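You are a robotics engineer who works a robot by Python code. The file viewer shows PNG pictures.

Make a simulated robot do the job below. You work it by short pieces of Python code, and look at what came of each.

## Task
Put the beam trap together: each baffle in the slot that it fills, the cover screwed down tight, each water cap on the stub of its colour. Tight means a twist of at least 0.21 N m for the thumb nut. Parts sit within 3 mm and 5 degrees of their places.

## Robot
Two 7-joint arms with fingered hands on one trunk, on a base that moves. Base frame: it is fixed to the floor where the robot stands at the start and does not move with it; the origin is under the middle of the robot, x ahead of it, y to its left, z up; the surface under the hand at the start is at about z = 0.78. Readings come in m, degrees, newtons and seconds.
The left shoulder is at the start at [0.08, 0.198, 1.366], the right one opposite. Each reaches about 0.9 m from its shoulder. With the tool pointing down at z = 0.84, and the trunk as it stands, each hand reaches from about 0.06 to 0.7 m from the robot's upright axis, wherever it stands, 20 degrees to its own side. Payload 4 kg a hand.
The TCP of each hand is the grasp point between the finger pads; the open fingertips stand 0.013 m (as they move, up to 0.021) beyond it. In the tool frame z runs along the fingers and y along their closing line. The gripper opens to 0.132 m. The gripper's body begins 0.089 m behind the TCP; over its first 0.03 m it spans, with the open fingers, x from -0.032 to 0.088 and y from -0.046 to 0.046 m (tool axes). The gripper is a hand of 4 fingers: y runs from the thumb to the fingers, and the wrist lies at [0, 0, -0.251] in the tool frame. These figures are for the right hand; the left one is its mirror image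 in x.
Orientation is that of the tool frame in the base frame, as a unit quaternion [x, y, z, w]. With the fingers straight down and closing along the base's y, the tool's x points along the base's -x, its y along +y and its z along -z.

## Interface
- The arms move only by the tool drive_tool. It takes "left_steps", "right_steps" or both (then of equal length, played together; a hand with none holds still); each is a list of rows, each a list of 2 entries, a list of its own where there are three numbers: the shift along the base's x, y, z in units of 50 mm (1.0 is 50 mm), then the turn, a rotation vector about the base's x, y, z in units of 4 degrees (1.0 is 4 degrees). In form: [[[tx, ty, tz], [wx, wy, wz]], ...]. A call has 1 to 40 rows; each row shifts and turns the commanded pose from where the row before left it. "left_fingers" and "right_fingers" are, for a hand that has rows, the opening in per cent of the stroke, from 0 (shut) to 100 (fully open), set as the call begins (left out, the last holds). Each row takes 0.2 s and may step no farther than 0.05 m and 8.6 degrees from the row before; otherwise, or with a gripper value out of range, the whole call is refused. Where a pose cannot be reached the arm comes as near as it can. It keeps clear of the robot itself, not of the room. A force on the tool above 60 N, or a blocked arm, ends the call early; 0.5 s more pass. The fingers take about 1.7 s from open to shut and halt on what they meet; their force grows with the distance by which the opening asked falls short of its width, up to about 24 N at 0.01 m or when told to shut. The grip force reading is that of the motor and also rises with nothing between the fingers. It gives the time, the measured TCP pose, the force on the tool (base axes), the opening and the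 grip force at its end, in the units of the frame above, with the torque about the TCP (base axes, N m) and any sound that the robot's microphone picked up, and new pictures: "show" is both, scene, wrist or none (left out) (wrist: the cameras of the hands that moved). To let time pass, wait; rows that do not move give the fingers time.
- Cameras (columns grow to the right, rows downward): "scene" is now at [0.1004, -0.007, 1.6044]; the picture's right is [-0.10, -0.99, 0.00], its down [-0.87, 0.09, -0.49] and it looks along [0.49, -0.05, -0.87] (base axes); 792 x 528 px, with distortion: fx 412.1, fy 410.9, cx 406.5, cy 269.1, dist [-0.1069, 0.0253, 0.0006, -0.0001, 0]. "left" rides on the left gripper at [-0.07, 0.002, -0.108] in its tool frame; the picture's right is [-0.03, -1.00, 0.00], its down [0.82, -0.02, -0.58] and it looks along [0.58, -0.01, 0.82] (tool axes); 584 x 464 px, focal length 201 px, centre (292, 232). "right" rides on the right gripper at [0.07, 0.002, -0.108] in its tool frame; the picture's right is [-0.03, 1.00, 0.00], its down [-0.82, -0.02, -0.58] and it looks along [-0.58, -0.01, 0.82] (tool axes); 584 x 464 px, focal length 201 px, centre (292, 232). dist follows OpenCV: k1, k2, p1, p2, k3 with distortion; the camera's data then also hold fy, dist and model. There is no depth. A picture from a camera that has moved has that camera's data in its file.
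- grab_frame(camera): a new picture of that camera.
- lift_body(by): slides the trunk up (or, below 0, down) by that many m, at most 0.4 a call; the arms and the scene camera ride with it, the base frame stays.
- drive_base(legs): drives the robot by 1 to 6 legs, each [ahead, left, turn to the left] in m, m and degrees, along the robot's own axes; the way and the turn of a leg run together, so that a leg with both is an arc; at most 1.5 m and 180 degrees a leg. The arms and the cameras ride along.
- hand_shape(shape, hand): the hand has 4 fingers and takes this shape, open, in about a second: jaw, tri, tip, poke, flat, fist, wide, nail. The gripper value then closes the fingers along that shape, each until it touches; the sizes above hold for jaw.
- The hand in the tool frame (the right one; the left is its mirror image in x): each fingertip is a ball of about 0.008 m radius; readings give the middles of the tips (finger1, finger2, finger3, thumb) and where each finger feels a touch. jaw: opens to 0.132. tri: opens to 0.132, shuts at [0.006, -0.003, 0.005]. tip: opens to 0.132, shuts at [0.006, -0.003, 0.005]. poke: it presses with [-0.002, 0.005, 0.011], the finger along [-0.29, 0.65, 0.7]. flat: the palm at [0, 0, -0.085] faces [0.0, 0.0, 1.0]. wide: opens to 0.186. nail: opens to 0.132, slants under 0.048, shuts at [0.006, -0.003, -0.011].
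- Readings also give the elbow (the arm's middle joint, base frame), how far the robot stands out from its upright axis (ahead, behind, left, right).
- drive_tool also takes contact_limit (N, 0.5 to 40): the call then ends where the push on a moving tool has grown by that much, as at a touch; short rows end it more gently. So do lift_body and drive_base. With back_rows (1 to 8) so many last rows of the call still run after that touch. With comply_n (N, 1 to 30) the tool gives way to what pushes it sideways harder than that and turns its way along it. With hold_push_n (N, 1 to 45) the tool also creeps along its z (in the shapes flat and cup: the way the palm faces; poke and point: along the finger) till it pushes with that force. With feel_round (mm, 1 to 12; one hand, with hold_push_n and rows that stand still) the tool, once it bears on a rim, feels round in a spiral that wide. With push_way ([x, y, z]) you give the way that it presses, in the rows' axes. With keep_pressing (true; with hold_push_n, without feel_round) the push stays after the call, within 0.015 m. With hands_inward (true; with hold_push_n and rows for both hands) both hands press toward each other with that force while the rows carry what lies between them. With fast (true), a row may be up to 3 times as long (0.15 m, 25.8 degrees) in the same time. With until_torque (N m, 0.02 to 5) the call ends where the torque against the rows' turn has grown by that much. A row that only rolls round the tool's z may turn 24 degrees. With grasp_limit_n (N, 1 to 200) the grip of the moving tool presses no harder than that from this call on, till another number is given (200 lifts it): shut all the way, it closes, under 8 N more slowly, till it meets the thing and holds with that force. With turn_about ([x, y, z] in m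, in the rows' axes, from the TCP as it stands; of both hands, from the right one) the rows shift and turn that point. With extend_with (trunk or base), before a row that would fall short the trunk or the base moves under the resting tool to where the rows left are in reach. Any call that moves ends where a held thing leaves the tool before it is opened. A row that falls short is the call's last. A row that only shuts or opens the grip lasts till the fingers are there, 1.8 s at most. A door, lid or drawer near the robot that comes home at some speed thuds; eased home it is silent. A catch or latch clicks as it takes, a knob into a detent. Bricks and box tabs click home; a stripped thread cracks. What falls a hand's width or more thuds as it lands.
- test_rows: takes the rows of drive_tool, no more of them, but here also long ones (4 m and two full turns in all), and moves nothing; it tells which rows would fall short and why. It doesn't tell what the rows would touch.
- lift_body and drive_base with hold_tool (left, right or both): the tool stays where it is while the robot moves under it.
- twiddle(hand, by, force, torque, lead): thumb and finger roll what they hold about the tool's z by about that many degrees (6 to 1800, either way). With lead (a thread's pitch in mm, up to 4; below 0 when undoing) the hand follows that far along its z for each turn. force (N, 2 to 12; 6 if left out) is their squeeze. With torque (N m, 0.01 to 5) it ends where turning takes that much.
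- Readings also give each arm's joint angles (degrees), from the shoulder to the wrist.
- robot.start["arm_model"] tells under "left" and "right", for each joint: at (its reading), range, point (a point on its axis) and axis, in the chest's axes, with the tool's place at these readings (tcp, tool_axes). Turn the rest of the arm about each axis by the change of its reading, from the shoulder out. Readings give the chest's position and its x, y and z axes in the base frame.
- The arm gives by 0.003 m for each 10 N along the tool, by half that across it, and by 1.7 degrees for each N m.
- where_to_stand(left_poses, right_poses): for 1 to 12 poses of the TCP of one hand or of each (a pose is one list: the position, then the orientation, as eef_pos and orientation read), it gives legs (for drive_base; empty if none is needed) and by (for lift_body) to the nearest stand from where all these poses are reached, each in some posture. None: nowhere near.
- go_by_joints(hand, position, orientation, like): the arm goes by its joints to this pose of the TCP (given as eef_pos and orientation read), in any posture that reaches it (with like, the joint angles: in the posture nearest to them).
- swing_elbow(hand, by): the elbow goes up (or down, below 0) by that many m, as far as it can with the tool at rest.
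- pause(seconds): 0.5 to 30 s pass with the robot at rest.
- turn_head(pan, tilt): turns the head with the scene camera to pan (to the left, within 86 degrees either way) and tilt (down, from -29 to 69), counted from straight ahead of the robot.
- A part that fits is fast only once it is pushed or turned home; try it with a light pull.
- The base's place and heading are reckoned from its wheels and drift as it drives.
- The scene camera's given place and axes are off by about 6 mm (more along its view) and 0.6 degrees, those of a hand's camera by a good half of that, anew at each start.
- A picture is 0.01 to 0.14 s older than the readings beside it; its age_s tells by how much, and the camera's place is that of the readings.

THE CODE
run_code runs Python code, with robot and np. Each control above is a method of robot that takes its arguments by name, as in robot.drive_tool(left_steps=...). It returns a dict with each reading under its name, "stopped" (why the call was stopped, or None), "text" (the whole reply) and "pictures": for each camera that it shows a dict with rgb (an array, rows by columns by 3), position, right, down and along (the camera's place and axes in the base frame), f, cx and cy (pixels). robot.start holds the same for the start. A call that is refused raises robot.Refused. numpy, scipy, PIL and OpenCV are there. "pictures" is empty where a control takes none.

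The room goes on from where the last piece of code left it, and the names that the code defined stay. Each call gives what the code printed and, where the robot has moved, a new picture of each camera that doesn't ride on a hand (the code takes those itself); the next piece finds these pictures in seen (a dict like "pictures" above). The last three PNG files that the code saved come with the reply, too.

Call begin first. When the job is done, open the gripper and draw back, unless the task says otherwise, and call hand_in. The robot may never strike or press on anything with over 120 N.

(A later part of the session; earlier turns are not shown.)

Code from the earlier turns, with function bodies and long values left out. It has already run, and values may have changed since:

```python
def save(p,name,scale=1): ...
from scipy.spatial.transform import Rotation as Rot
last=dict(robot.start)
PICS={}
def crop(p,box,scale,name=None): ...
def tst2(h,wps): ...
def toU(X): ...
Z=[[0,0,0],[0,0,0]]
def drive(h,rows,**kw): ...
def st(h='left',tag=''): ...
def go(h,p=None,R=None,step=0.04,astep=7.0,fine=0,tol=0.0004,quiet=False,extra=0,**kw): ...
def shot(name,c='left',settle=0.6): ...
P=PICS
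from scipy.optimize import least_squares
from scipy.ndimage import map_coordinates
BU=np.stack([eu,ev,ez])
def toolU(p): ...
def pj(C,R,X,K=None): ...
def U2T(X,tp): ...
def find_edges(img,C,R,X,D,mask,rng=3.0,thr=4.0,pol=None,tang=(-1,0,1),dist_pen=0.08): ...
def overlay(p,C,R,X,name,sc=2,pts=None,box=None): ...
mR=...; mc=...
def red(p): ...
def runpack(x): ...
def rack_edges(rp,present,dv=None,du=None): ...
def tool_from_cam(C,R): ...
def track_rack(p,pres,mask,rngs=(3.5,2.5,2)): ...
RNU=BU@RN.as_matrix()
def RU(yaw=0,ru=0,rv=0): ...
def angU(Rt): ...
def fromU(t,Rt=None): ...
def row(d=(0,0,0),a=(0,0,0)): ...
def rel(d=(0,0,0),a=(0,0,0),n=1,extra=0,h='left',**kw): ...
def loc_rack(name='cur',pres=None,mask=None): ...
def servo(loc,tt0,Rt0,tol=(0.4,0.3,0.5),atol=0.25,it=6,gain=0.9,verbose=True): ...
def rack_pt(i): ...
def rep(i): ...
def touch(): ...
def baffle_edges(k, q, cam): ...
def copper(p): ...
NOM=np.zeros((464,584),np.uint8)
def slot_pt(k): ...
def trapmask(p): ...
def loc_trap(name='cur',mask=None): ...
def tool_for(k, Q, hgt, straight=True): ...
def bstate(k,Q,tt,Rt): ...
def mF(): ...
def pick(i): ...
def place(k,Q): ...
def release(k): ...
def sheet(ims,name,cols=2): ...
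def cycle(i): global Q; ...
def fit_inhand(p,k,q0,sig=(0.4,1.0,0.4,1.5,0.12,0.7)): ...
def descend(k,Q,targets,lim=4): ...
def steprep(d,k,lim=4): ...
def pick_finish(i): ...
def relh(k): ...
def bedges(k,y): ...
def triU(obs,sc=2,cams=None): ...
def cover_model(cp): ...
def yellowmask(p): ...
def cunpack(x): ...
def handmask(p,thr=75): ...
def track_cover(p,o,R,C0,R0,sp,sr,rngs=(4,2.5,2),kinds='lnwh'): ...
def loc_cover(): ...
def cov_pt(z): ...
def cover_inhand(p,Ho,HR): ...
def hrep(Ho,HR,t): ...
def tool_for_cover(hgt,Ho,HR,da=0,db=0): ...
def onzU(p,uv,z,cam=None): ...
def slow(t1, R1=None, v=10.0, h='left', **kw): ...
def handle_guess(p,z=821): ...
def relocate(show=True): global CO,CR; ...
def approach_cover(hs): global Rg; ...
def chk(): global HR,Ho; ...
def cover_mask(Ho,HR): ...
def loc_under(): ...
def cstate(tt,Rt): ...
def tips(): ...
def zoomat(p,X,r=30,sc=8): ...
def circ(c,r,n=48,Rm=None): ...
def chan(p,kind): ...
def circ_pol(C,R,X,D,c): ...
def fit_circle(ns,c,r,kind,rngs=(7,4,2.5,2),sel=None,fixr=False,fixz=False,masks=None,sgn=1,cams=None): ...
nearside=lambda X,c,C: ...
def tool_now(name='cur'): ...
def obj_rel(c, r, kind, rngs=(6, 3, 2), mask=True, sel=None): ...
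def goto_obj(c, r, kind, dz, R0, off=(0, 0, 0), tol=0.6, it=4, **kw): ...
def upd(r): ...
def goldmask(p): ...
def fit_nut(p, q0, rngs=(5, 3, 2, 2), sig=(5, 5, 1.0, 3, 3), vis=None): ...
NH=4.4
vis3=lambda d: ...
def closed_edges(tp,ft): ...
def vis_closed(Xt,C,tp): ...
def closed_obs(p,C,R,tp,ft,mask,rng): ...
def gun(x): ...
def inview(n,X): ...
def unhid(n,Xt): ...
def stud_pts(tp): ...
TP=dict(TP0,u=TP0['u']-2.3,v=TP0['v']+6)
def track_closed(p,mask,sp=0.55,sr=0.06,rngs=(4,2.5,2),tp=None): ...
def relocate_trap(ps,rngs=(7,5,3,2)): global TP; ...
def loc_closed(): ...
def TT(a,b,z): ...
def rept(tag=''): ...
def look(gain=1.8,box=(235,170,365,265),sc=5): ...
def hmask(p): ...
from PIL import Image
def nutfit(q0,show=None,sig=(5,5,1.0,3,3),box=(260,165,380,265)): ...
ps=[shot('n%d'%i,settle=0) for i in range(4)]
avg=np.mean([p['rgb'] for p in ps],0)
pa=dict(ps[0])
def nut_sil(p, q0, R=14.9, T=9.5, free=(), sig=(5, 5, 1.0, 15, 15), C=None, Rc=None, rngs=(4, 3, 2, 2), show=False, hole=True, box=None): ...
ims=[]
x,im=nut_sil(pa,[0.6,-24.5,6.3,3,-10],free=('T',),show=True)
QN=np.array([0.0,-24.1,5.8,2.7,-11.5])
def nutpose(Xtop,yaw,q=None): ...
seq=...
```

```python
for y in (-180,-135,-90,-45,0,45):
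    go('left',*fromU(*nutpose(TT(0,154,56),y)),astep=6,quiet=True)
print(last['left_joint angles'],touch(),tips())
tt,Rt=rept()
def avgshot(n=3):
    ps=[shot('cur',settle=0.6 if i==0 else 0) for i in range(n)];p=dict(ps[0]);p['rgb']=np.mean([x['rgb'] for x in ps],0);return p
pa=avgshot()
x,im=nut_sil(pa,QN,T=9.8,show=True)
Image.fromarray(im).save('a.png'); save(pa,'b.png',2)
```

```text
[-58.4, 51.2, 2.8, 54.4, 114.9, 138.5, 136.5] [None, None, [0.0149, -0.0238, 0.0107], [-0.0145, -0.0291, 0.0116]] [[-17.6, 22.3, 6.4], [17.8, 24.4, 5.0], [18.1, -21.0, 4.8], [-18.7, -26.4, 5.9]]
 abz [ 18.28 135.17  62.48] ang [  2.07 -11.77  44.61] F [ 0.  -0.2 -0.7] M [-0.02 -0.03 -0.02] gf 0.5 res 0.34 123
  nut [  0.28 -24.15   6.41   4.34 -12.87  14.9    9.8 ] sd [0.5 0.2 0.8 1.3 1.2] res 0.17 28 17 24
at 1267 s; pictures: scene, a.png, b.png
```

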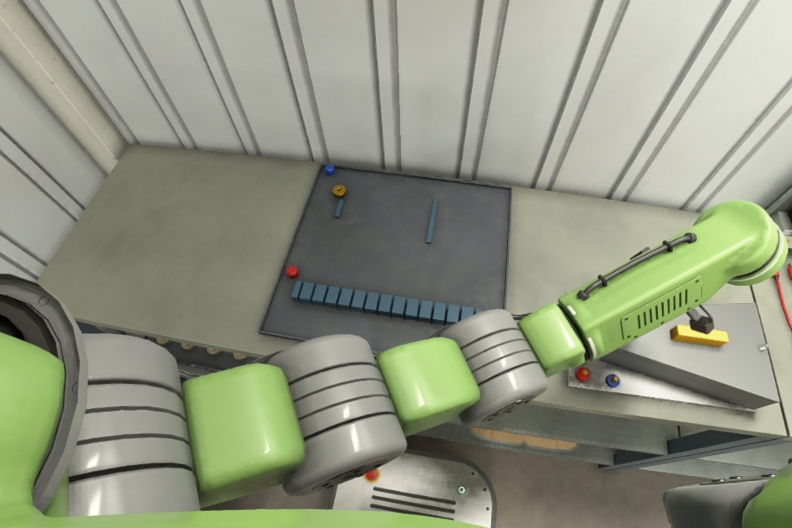

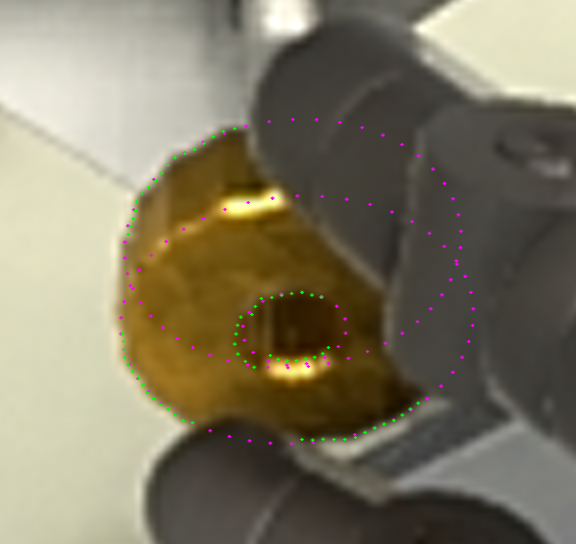

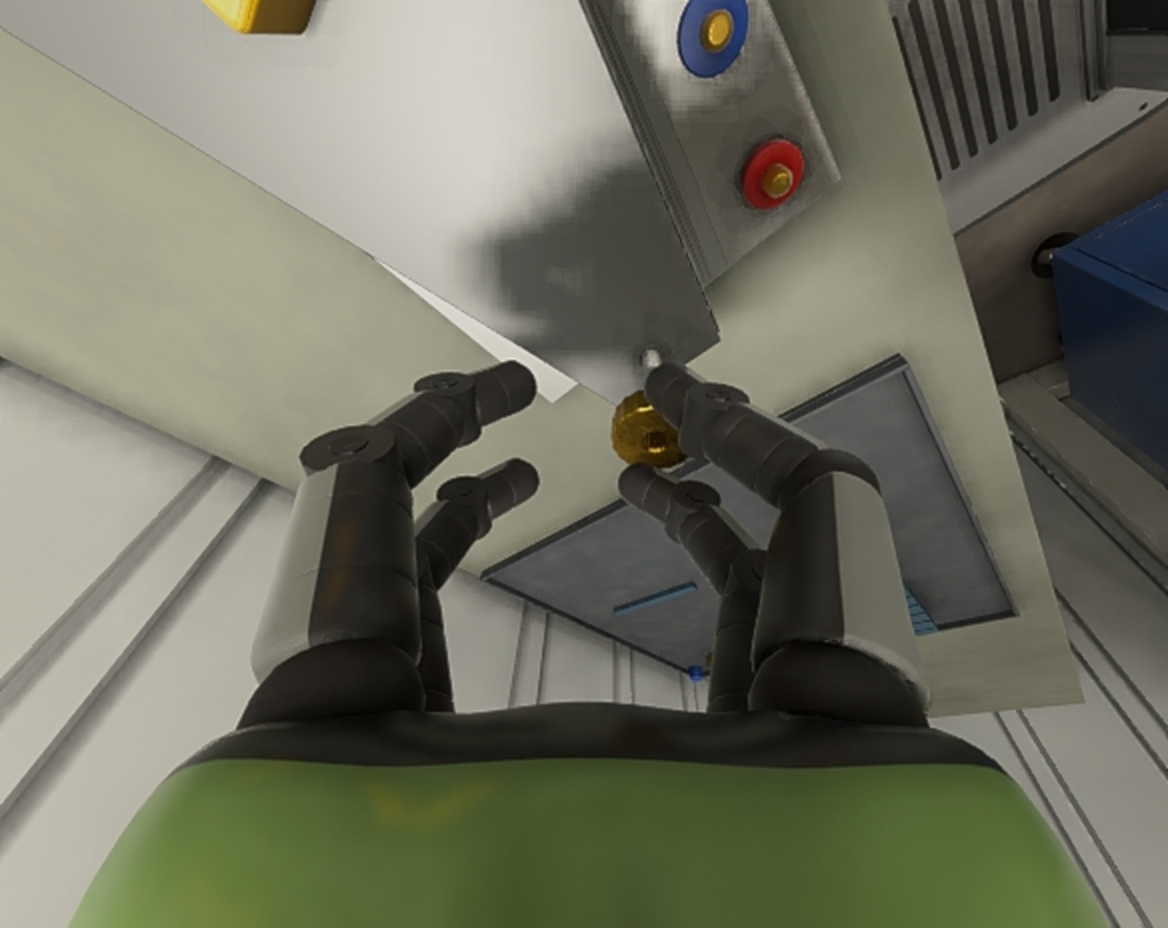

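```python
QN=np.array([0.2,-24.15,6.2,3.6,-12.3])
def nutrep(tag=''):
    tt,Rt,t=loc_closed();Rm=Rot.from_rotvec([QN[3],QN[4],0],degrees=True).as_matrix()
    top=tt+Rt@QN[:3];ax=Rt@Rm[:,2];F=mF();M=toU(last['left_moment']);Mn=M-np.cross((top-tt)/1000,F)
    Rn=Rt@Rm@RNU.T;yaw=np.degrees(np.arctan2(Rn[1,0],Rn[0,0]))
    print(tag,'top',np.round(U2T(top,TP),2),'tilt',np.round(np.degrees(ax[:2]),1),'yaw',round(yaw,1),'F',np.round(F,1),'Mn',np.round(Mn,2),'j7',last['left_joint angles'][6],'res',round(t['res'],2),t['N'])
    return top,ax,yaw
go('left',*fromU(*nutpose(TT(0,154,44),70)),astep=6,quiet=True)
servo(loc_closed,*nutpose(TT(0,154,40),70),tol=(0.4,0.4,0.8),atol=0.4)
nutrep()
p=P['cur'];t=p['trk']
X=np.vstack([circ(TT(0,154,19.5),4,12)[0],circ(TT(0,154,5.2),4,12)[0]])
p2=dict(p);p2['rgb']=np.clip(p['rgb']*1.5,0,255)
i1=overlay(p2,t['C'],t['R'],X,None,8,box=(280,150,380,250))
r=rel((0,0,-14),n=14,contact_limit=2,extra=2)
nutrep();print(touch())
i2=look(1.5,(280,150,380,250),8)
sheet([i1,i2],'a.png')
```

```text
servo 0 e [-3.1   0.54 -4.64] ea [-0.31  0.16  0.13] x [1.1 0.2 0.3] res 0.1 118
  servo 1 e [ 0.63  0.11 -0.65] ea [-0.29  0.23  0.11] x [0.4 0.  0.8] res 0.1 117
  servo 2 e [-0.4  -0.09 -0.46] ea [-0.33  0.25  0.15] x [1.5 0.  0.6] res 0.12 117
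 top [  0.45 154.2   40.42] tilt [0.2 0.3] yaw 69.8 F [ 0.2 -0.1 -0.8] Mn [ 0.02  0.02 -0.04] j7 162.9 res 0.12 116
   >> stopped in row 11 (left hand): the force on the tool changed by as much as was asked; the commanded pose now lies on the row's line, as far along as the tool got
 top [ -0.41 154.44  33.65] tilt [0.2 0.3] yaw 69.9 F [-0.2 -0.5 -0. ] Mn [-0.03 -0.    0.01] j7 164.2 res 0.12 113
[None, None, [0.0155, -0.0238, 0.0102], [-0.0154, -0.0283, 0.0115]]
at 1275 s; pictures: scene, a.png
```

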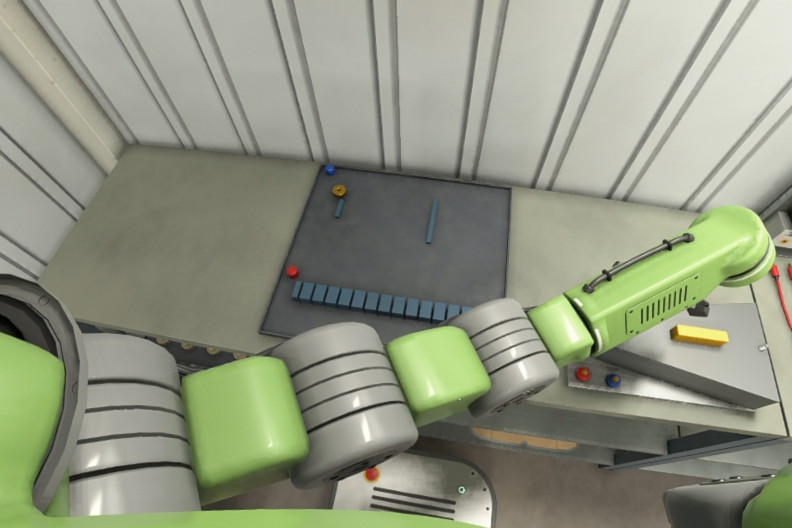

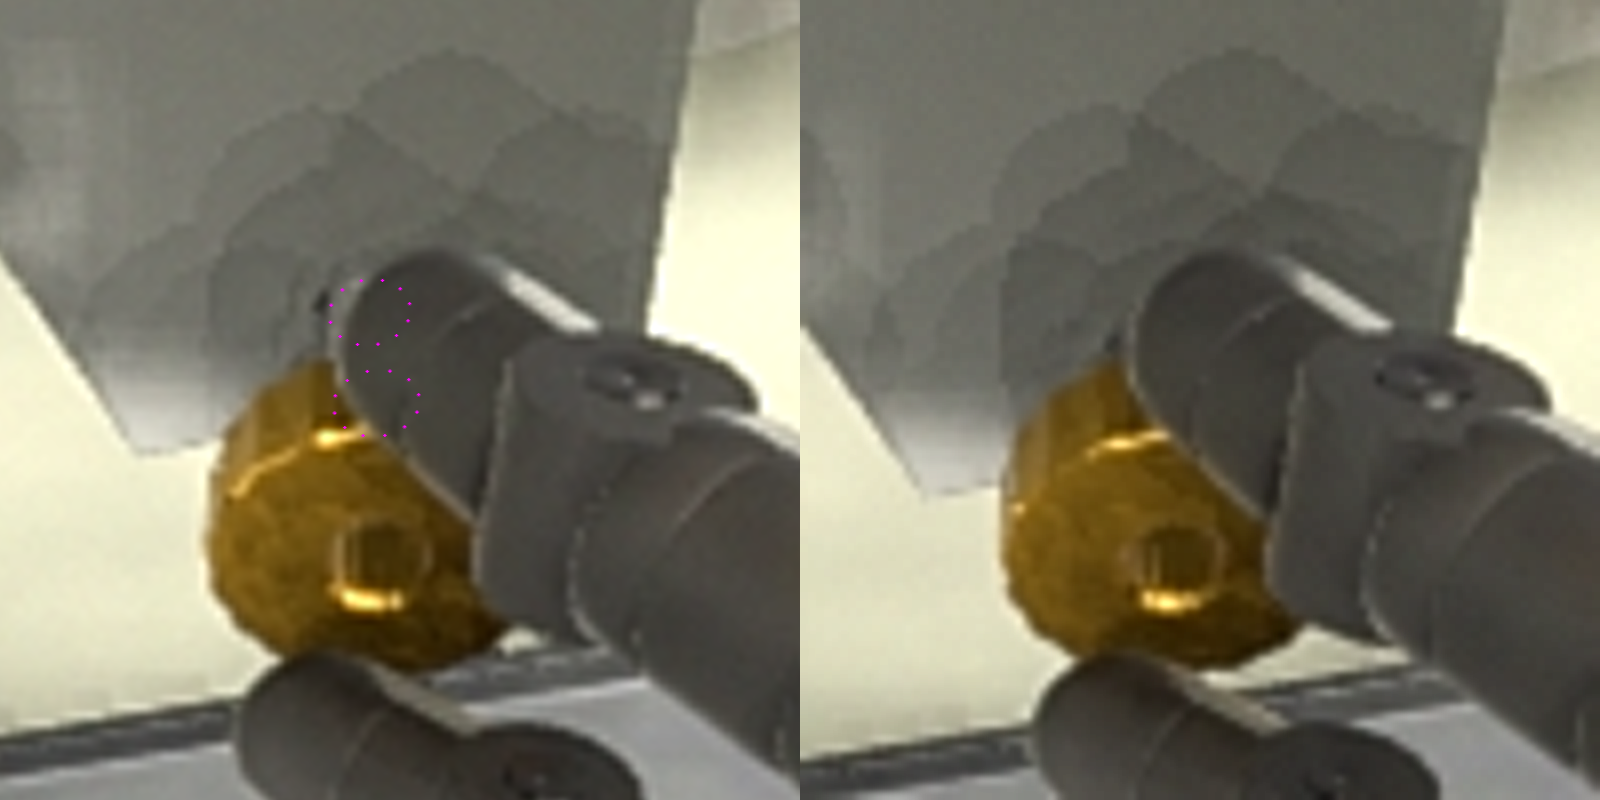

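```python
r=drive('left',[Z]*6,hold_push_n=4,push_way=[0,0,-1])
nutrep('push')
for d in [(1.5,0),(-3,0),(1.5,1.5),(0,-3),(0,1.5)]:
    r=rel((d[0],d[1],0),n=3,extra=2,hold_push_n=4,push_way=[0,0,-1]);print('  in call F',np.round(mF(),1))
    nutrep(str(d))
Image.fromarray(look(1.5,(280,150,380,250),8)).save('a.png')
```

```text
push top [ -0.77 153.84  28.73] tilt [0.2 0.4] yaw 69.9 F [-0.3 -1.4 -0.4] Mn [-0.02  0.    0.01] j7 165.4 res 0.13 112
  in call F [-2.3 -3.   2.9]
(1.5, 0) top [ -0.71 153.82  26.02] tilt [0.1 0.2] yaw 70.1 F [-2.3 -3.1  3.4] Mn [-0.02  0.01  0.01] j7 166.3 res 0.12 108
  in call F [ 0.6 -2.1  2.2]
(-3, 0) top [ -2.41 154.3   25.64] tilt [0.2 0.3] yaw 70.0 F [ 0.8 -1.8  3.5] Mn [-0.03 -0.05 -0.01] j7 165.8 res 0.13 108
  in call F [-1.  -4.7  2.9]
(1.5, 1.5) top [ -2.18 154.35  25.6 ] tilt [0.1 0.1] yaw 70.1 F [-1.1 -5.5  2.7] Mn [ 0.02 -0.01 -0.05] j7 165.6 res 0.12 114
  in call F [-0.8  0.8  4.5]
(0, -3) top [ -0.91 153.77  25.83] tilt [-0.   0.3] yaw 70.1 F [-0.6  1.5  3.2] Mn [ 0.03  0.01 -0.05] j7 166.6 res 0.13 106
  in call F [-0.9 -2.   2.6]
(0, 1.5) top [ -1.59 154.    25.78] tilt [0.  0.1] yaw 70.2 F [-0.6 -3.5  1.6] Mn [-0.02 -0.03 -0.02] j7 166.0 res 0.11 108
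at 1286 s; pictures: scene, a.png
```

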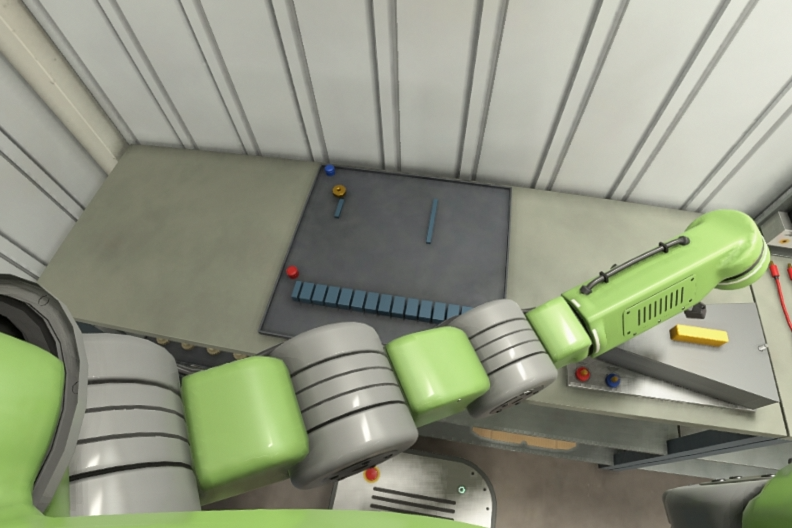

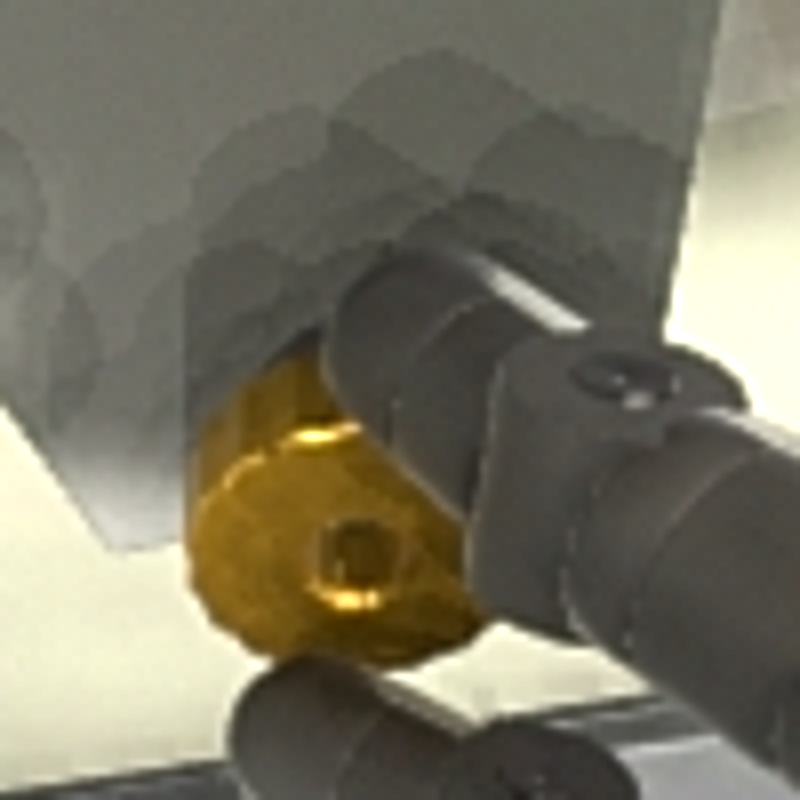

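```python
pa=avgshot();x=nut_sil(pa,QN,T=9.8)
tt,Rt,t=loc_closed()
qq=Rt.T@(TT(0,154,U2T(tt+Rt@QN[:3],TP)[2])-tt);print('stud in tool',qq)
QN[:3]=0.5*(qq+x[:3]);print(QN)
SB=154
def turn_chunk(deg,push=4,step=6.,tq=0.35,kf=0.25):
    tt,Rt=tool_from_cam(P['cur']['trk']['C'],P['cur']['trk']['R'])
    F=mF();ta=TT(0,SB,U2T(tt+Rt@QN[:3],TP)[2])-tt
    n=int(np.ceil(abs(deg)/step));d=np.r_[np.clip(F[:2]*kf,-1.5,1.5),0]
    rows=[row(d/n,(0,0,-deg/n))]*n
    kw=dict(hold_push_n=push,push_way=[0,0,-1]) if push else {}
    r=drive('left',rows,turn_about=list(map(float,BU.T@ta/1000)),until_torque=tq,**kw)
    print('   end F',np.round(toU(last['left_wrist_force']),1),'M',np.round(toU(last['left_moment']),2))
    return r
nutrep()
for k in range(3):
    r=turn_chunk(30);nutrep();print(touch()[2:])
    if r['stopped']: break
Image.fromarray(look(1.5,(280,150,380,250),8)).save('a.png')
```

```text
nut [ -0.08 -22.36   6.28   2.34 -12.56  14.9    9.8 ] sd [0.5 0.2 0.8 1.3 1.2] res 0.21 28 10 29
stud in tool [  0.7195 -22.6614   6.4098]
[  0.3195 -22.511    6.3471   3.6    -12.3   ]
 top [  0.01 153.57  25.77] tilt [0.  0.1] yaw 70.2 F [-0.7 -3.4  1.8] Mn [0.01 0.   0.02] j7 166.0 res 0.11 106
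   end F [-0.5 -1.   2.7] M [ 0.1  -0.    0.04]
 top [  0.13 154.14  25.  ] tilt [0.2 0.2] yaw 40.4 F [-0.7 -0.5  2.4] Mn [ 0.02 -0.02 -0.04] j7 137.8 res 0.21 93
[[0.0149, -0.0217, 0.01], [-0.0148, -0.0274, 0.0115]]
   end F [-0.4 -0.2  3. ] M [ 0.1  -0.05  0.05]
 top [  0.83 153.66  25.14] tilt [0.1 0. ] yaw 10.3 F [-0.7 -0.4  2.7] Mn [-0.01 -0.04  0.  ] j7 109.5 res 0.18 128
[[0.0151, -0.0224, 0.0103], [-0.0159, -0.0272, 0.0103]]
   end F [ 1.6 -0.1  2.8] M [ 0.01 -0.08  0.01]
 top [  0.68 152.96  25.35] tilt [ 0.4 -0. ] yaw -19.9 F [0.5 1.2 3.9] Mn [-0.07 -0.07  0.01] j7 80.2 res 0.18 167
[[0.0152, -0.0224, 0.01], [-0.0148, -0.0269, 0.0109]]
at 1294 s; pictures: scene, a.png
```

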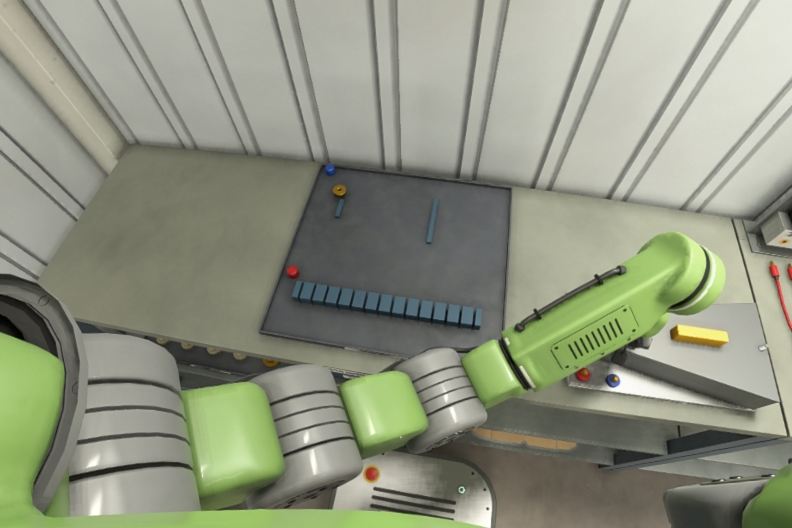

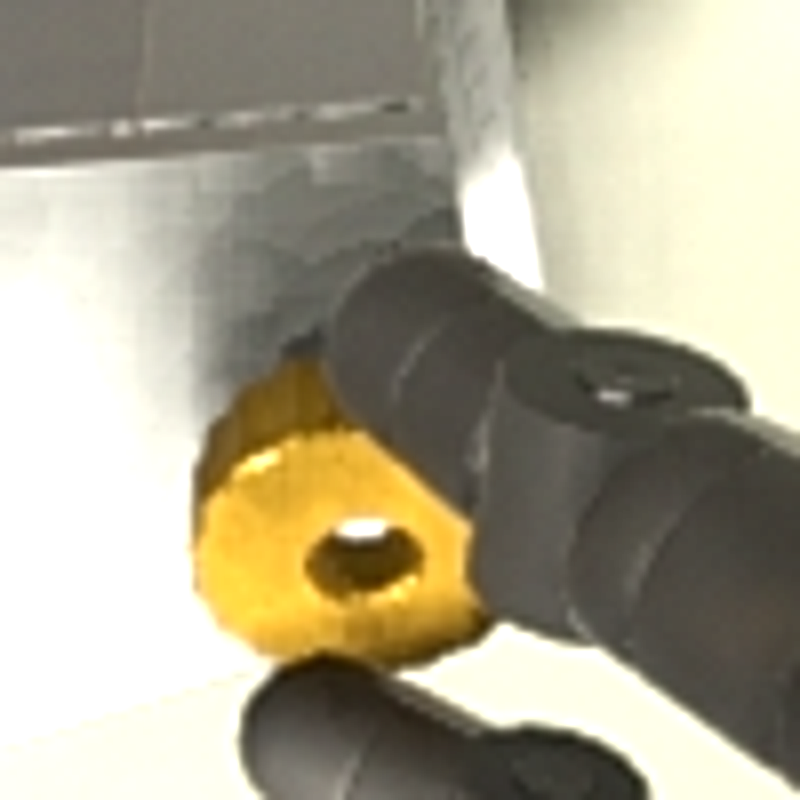

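```python
ims=[]
for k in range(8):
    left=last['left_joint angles'][6]+163
    if left<8: break
    r=turn_chunk(min(30,left));nutrep()
    ims.append(look(1.3,(290,170,370,250),5))
    if r['stopped']: break
print(touch(),tips())
sheet(ims,'a.png',4)
```

```text
end F [1.6 0.2 4.6] M [ 0.03 -0.11 -0.03]
 top [  0.46 153.28  24.96] tilt [ 0.3 -0.5] yaw -50.0 F [ 1.5 -0.5  4.3] Mn [-0.02 -0.02  0.02] j7 49.1 res 0.1 134
   end F [0.9 1.4 4.2] M [-0.03 -0.09  0.04]
 top [  0.08 152.13  25.24] tilt [-0.1 -0.4] yaw -79.5 F [0.8 1.4 4.3] Mn [-0.02 -0.03  0.04] j7 15.8 res 0.23 103
   end F [1.4 1.8 2.5] M [-0.06 -0.05  0.09]
 top [ -0.43 152.46  25.37] tilt [-0.2 -0.3] yaw -109.7 F [2.4 1.5 2.7] Mn [-0.06  0.03  0.03] j7 -19.6 res 0.17 122
   end F [1.3 0.  3.1] M [-0.07 -0.04  0.04]
 top [ -0.25 153.5   24.39] tilt [-0.4 -0.1] yaw -139.6 F [ 2.  -0.2  3.1] Mn [-0.06  0.05 -0.  ] j7 -54.0 res 0.07 134
   end F [ 3.9 -0.6  1.7] M [-0.09  0.02  0.11]
 top [  0.11 153.84  24.62] tilt [-0.2 -0.1] yaw -169.9 F [ 3.7 -0.7  2.4] Mn [-0.01  0.08  0.04] j7 -84.2 res 0.09 132
   end F [ 2.4 -2.   4.2] M [-0.09  0.06  0.09]
 top [  0.26 153.26  24.96] tilt [-0.4  0.4] yaw 160.3 F [ 1.7 -1.5  3.8] Mn [0.03 0.   0.05] j7 -108.9 res 0.19 77
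   end F [ 1.3 -1.3  3.8] M [0.   0.11 0.06]
 top [ -0.61 153.11  24.14] tilt [-0.1  0.3] yaw 130.1 F [ 0.9 -0.7  4. ] Mn [0.02 0.05 0.02] j7 -131.3 res 0.17 64
   end F [ 0.8 -1.1  1.6] M [0.11 0.04 0.1 ]
 top [ -0.78 153.18  24.6 ] tilt [-0.1  0.2] yaw 100.1 F [ 0.5 -1.1  3. ] Mn [0.04 0.   0.06] j7 -154.6 res 0.24 82
[None, None, [0.0147, -0.0224, 0.0096], [-0.015, -0.0262, 0.0112]] [[-17.6, 22.3, 6.4], [17.8, 24.4, 5.0], [18.5, -20.1, 4.2], [-20.9, -23.8, 4.8]]
at 1311 s; pictures: scene, a.png
```

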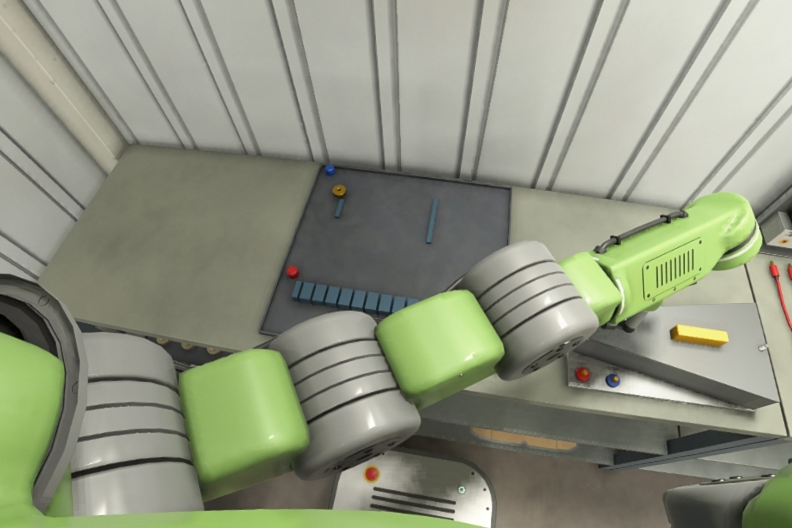

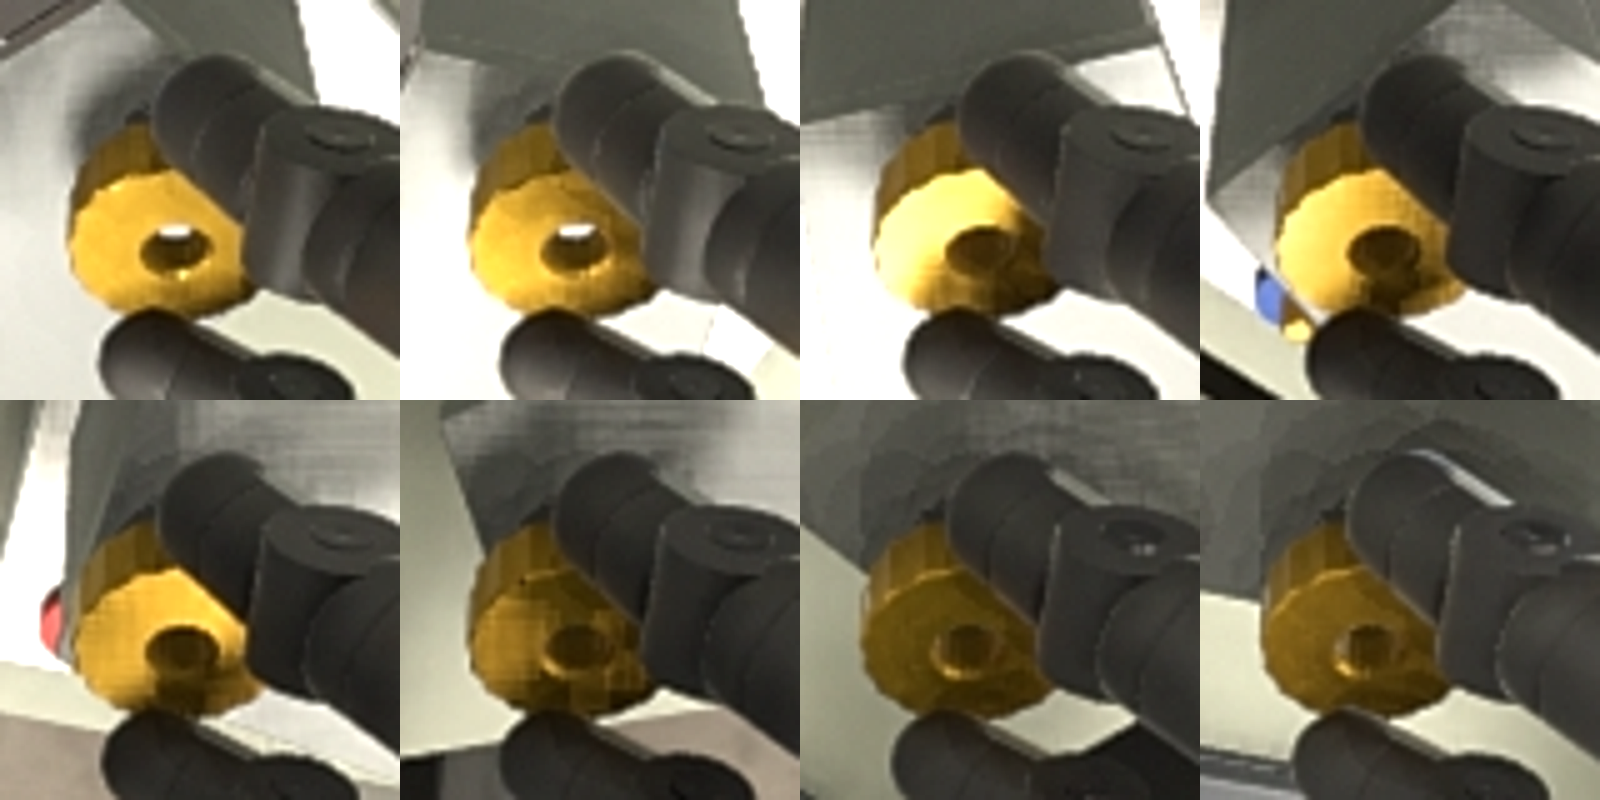

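```python
ims=[]
for k in range(4):
    r=rel((0,0,2.0),n=2,extra=2,contact_limit=10)
    nutrep();print(touch()[2:],tips()[2:],'readings',np.round(U2T(toolU(P['cur'])[0],TP),1),'pic',np.round(U2T(tool_from_cam(P['cur']['trk']['C'],P['cur']['trk']['R'])[0],TP),1))
    ims.append(look(1.5,(290,170,370,250),5))
    if mF()[2]<-14 or touch()[2] is None: break
sheet(ims,'a.png',4)
```

```text
top [ -0.53 153.31  24.74] tilt [-0.2  0.3] yaw 100.0 F [ 0.8 -0.5  0.9] Mn [ 0.06 -0.04  0.01] j7 -155.6 res 0.22 79
[[0.0155, -0.0222, 0.0103], [-0.0146, -0.0258, 0.0107]] [[18.5, -20.1, 4.2], [-20.9, -23.8, 4.8]] readings [ 20.5 155.3  31.2] pic [ 21.5 155.4  32.2]
 top [ -0.14 153.44  25.07] tilt [0.1 0.4] yaw 100.0 F [ 2.2  0.4 -4.9] Mn [ 0.03 -0.04  0.02] j7 -157.9 res 0.2 79
[[0.0143, -0.0232, 0.01], [-0.0145, -0.0265, 0.0119]] [[18.2, -21.0, 4.2], [-20.2, -24.9, 5.4]] readings [ 20.6 155.6  32. ] pic [ 21.9 155.5  32.6]
 top [  0.16 153.37  25.79] tilt [0.3 0.4] yaw 100.0 F [ 2.2  1.1 -9.6] Mn [-0.   -0.05 -0.02] j7 -158.1 res 0.22 83
[[0.0152, -0.0249, 0.0113], [-0.0148, -0.0269, 0.0128]] [[18.2, -21.0, 4.2], [-20.2, -24.9, 5.4]] readings [ 21.1 155.7  33.2] pic [ 22.2 155.5  33.4]
 top [  0.76 153.58  28.46] tilt [0.2 0.3] yaw 99.9 F [-0.2  1.6 -8.7] Mn [-0.01 -0.02 -0.04] j7 -158.5 res 0.2 83
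[[0.0141, -0.0254, 0.0121], [-0.0146, -0.027, 0.0108]] [[18.0, -22.8, 6.3], [-20.0, -27.5, 6.3]] readings [ 22.2 155.8  35. ] pic [ 22.8 155.7  36.1]
at 1317 s; pictures: scene, a.png
```

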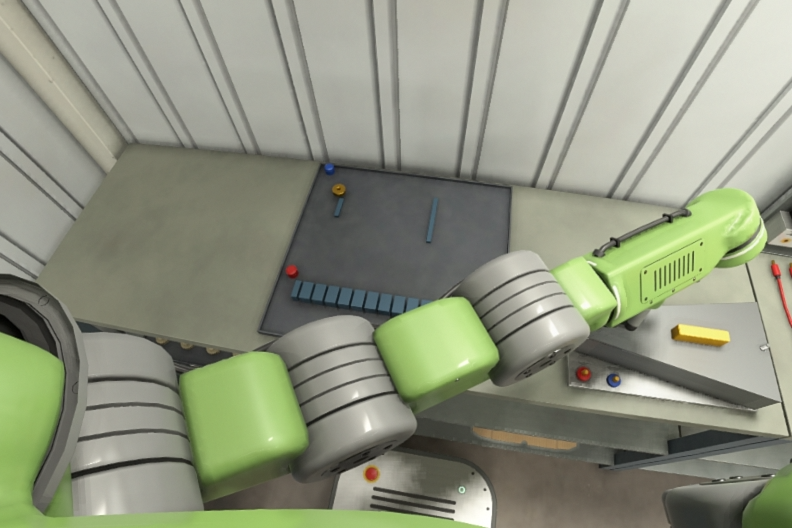

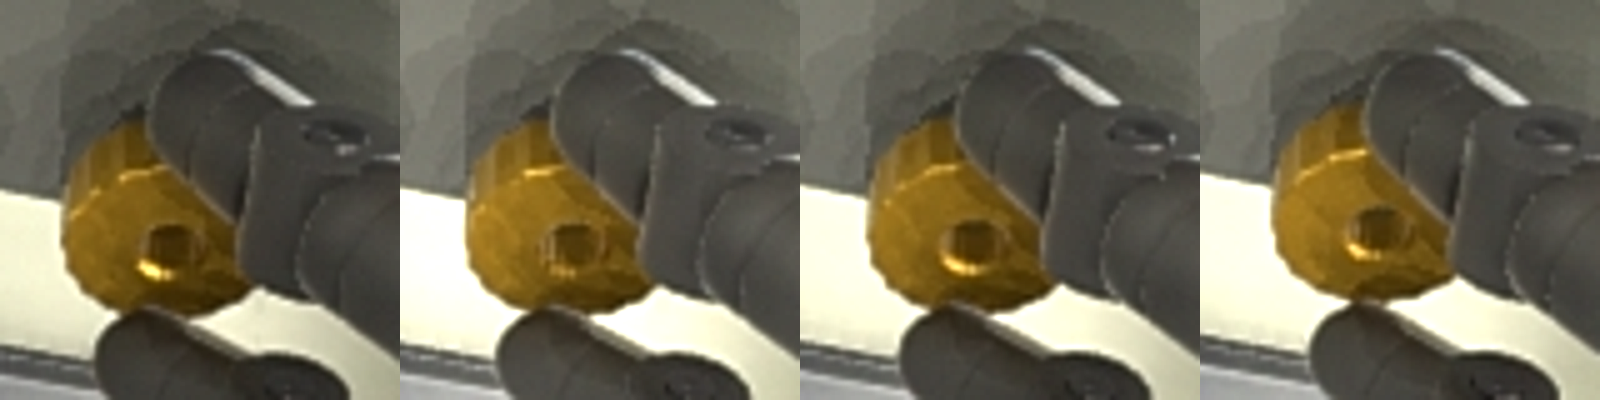

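```python
ims=[]
for k in range(6):
    r=rel((0,0,1.5),n=2,extra=2,contact_limit=10)
    nutrep();print(touch()[2:],tips()[2:])
    ims.append(look(1.5,(290,170,370,250),5))
    if mF()[2]<-16 or (touch()[2] is None and touch()[3] is None): break
sheet(ims,'a.png',3)
```

```text
top [ -0.55 151.24  33.38] tilt [0.2 0.3] yaw 100.1 F [-0.2 -1.7  0.5] Mn [-0.02  0.04  0.02] j7 -158.5 res 0.22 89
[None, [-0.014, -0.0253, 0.014]] [[17.8, -23.6, 6.0], [-19.2, -23.5, 5.1]]
 top [ -1.11 151.19  34.21] tilt [0.3 0.3] yaw 100.2 F [ 0.5 -2.7 -0.9] Mn [-0.02 -0.06 -0.01] j7 -158.6 res 0.21 93
[None, [-0.0148, -0.0267, 0.0136]] [[17.8, -23.6, 6.0], [-17.0, -24.6, 5.4]]
 top [ -1.59 154.23  37.35] tilt [0.2 0.4] yaw 100.1 F [-0.2  0.3  0. ] Mn [0.02 0.02 0.02] j7 -159.6 res 0.19 95
Traceback (most recent call last):
  File "code125", line 4, in <module>
    nutrep();print(touch()[2:],tips()[2:])
                   ~~~~~~~^^^^
TypeError: 'NoneType' object is not subscriptable
at 1323 s; pictures: scene
```

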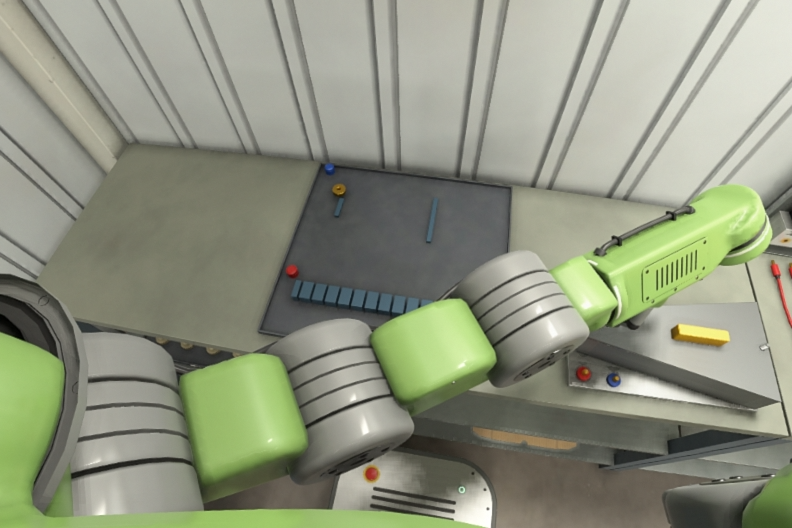

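```python
def touch(): return last.get('left_touch') or [None]*4
r=rel((0,0,20),n=4)
def spin(deg,d=(0,0,0),step=20.,**kw):
    n=int(np.ceil(abs(deg)/step));return drive('left',[row(np.array(d,float)/n,(0,0,deg/n))]*n,**kw)
go('left',*fromU(TT(0,154,55),RU(100)),astep=6,quiet=True)
print(last['left_joint angles'])
spin(260,step=8)
print(last['left_joint angles'])
servo(loc_closed,TT(0,154,50),RU(0),tol=(1,1,1),atol=0.4,it=2)
tt,Rt=rept()
pa=avgshot()
q0=np.r_[Rt.T@(TT(0,154,24.4)-tt),0,0];print(q0)
x,im=nut_sil(pa,q0,T=9.8,show=True)
print(U2T(tt+Rt@x[:3],TP))
Image.fromarray(im).save('a.png');save(pa,'b.png',2)
```

```text
[-53.6, 32.7, 44.2, 26.1, 133.7, 128.9, -162.7]
[-53.6, 44.2, 8.3, 59.9, 120.1, 147.7, 84.0]
  servo 0 e [-3.31  1.04 -4.67] ea [-0.33 -0.25 -0.28] x [ 1.1 -0.2  0.6] res 0.19 169
  servo 1 e [-0.69  0.39 -0.74] ea [-0.28 -0.22 -0.21] x [0.5 0.  0.2] res 0.2 168
 abz [  0.69 153.56  50.7 ] ang [0.29 0.22 0.21] F [-0.  -0.2  0.1] M [0.   0.01 0.03] gf 0.0 res 0.21 164
[-0.5828 -0.3116 26.3067  0.      0.    ]
  nut [-0.39  0.45 26.46 -1.31  1.15 14.9   9.8 ] sd [0.4 0.1 0.7 1.6 1.5] res 0.18 50 7 32
[  0.1977 153.2447  24.2436]
at 1336 s; pictures: scene, a.png, b.png
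```

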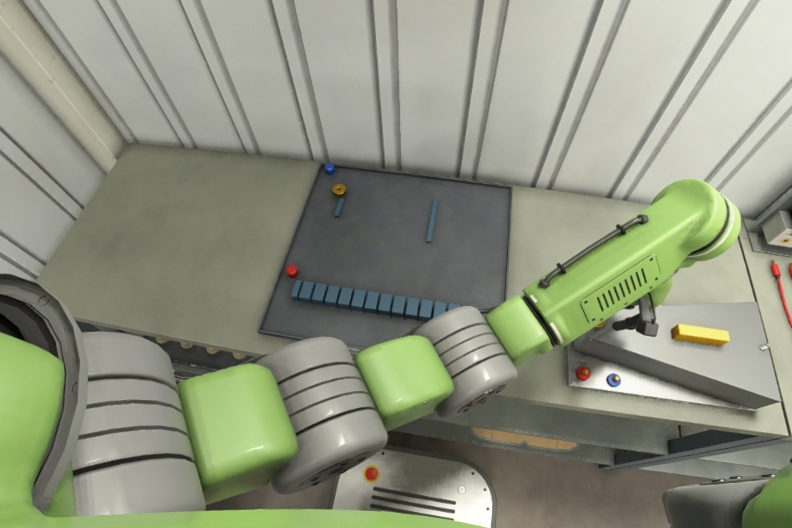

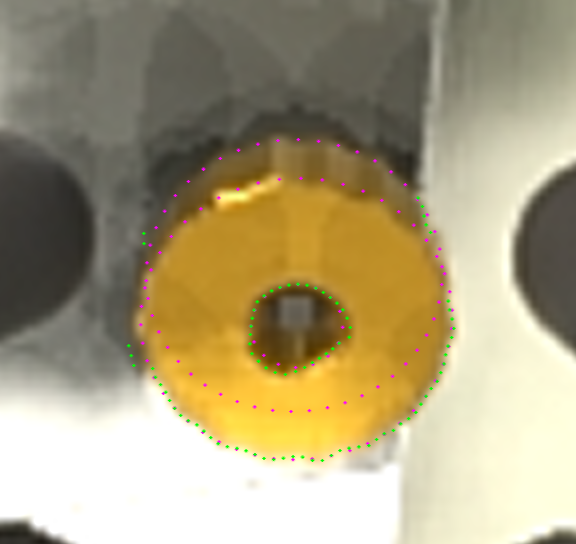

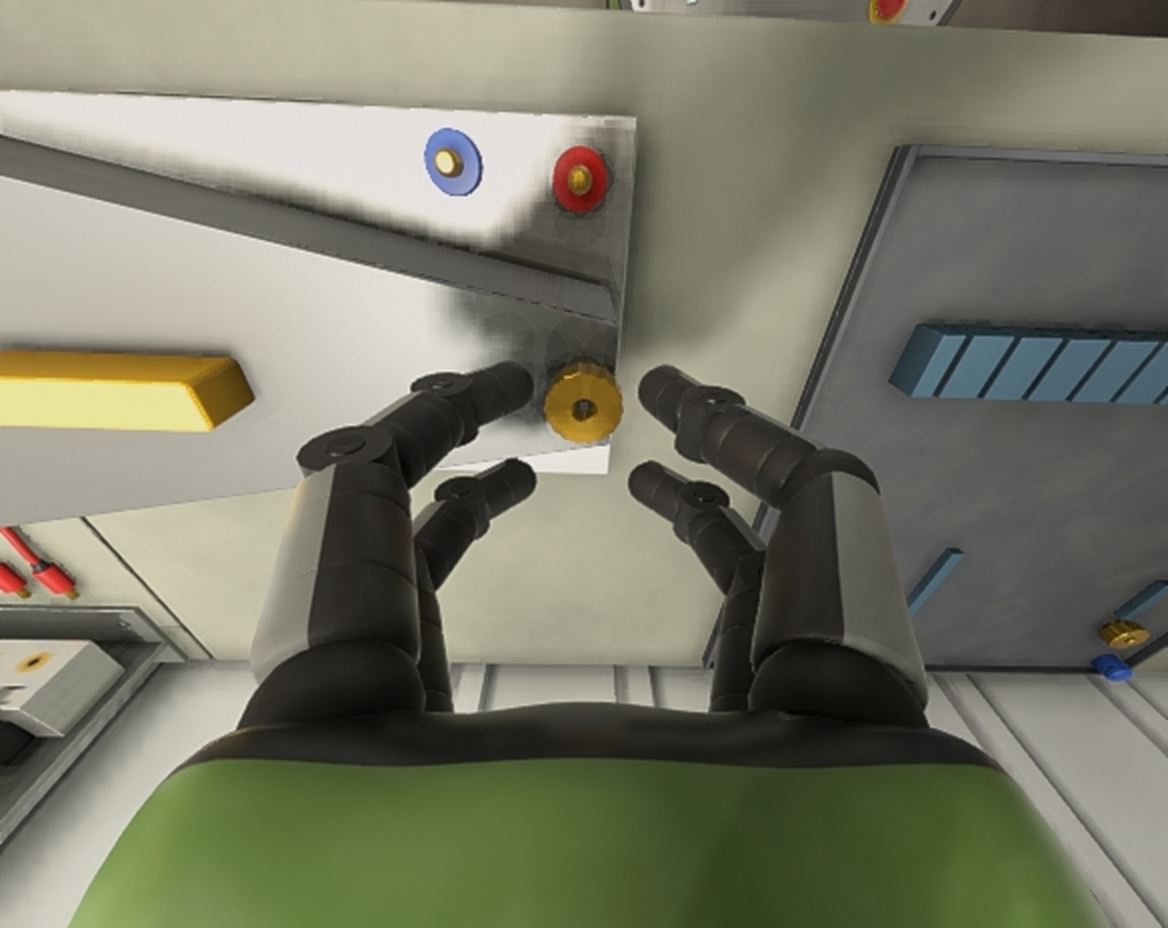

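```python
spin(78,d=(0,0,-10),step=8)
servo(loc_closed,TT(0,153.5,36),RU(78),tol=(0.6,0.6,1.5),atol=0.4,it=2)
r=rel((0,0,-10.5),n=5,contact_limit=3,extra=1)
servo(loc_closed,TT(0,153.5,25.3),RU(78),tol=(0.5,0.5,0.7),atol=0.4,it=3)
r=drive('left',[Z]*3,fingers=17)
rept();print(touch(),tips(),last['left_finger_gap'])
B2=(245,165,345,255)
i1=look(1.5,B2,7)
r=drive('left',[Z]*6,fingers=0,grasp_limit_n=5)
rept();print(touch(),tips(),last['left_finger_gap'])
i2=look(1.5,B2,7)
sheet([i1,i2],'a.png')
```

```text
servo 0 e [ 0.06  0.48 -5.59] ea [-0.04 -0.29  0.02] x [1.  0.5 1.2] res 0.11 111
  servo 1 e [-0.42 -0.29 -0.15] ea [-0.   -0.29  0.06] x [1.4 0.6 0.7] res 0.11 106
  servo 0 e [ 1.   -1.03 -0.9 ] ea [-0.06 -0.31  0.03] x [1.  0.2 1.1] res 0.11 103
  servo 1 e [0.04 0.22 0.01] ea [-0.02 -0.3   0.06] x [0.1 0.4 0.4] res 0.1 100
 abz [ -0.02 153.3   25.28] ang [ 0.23  0.24 77.93] F [0.2 0.1 0.1] M [-0.01 -0.02 -0.01] gf 0.0 res 0.11 102
[None, None, None, None] [[-17.6, 19.3, 5.7], [18.5, 19.5, 5.2], [17.4, -18.9, 4.2], [-18.9, -20.5, 6.0]] 0.0214
 abz [  0.09 153.35  25.17] ang [ 0.24  0.22 77.89] F [ 0.8 -0.1  0.1] M [ 0.02  0.03 -0.01] gf 3.8 res 0.1 105
[[-0.0133, 0.0047, 0.005], [0.0132, 0.006, 0.0061], [0.0129, -0.0084, 0.006], [-0.0141, -0.0038, 0.0056]] [[-18.0, 7.2, 4.7], [18.1, 10.0, 5.5], [17.9, -9.4, 6.0], [-19.4, -7.2, 6.4]] 0.0
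at 1348 s; pictures: scene, a.png
```

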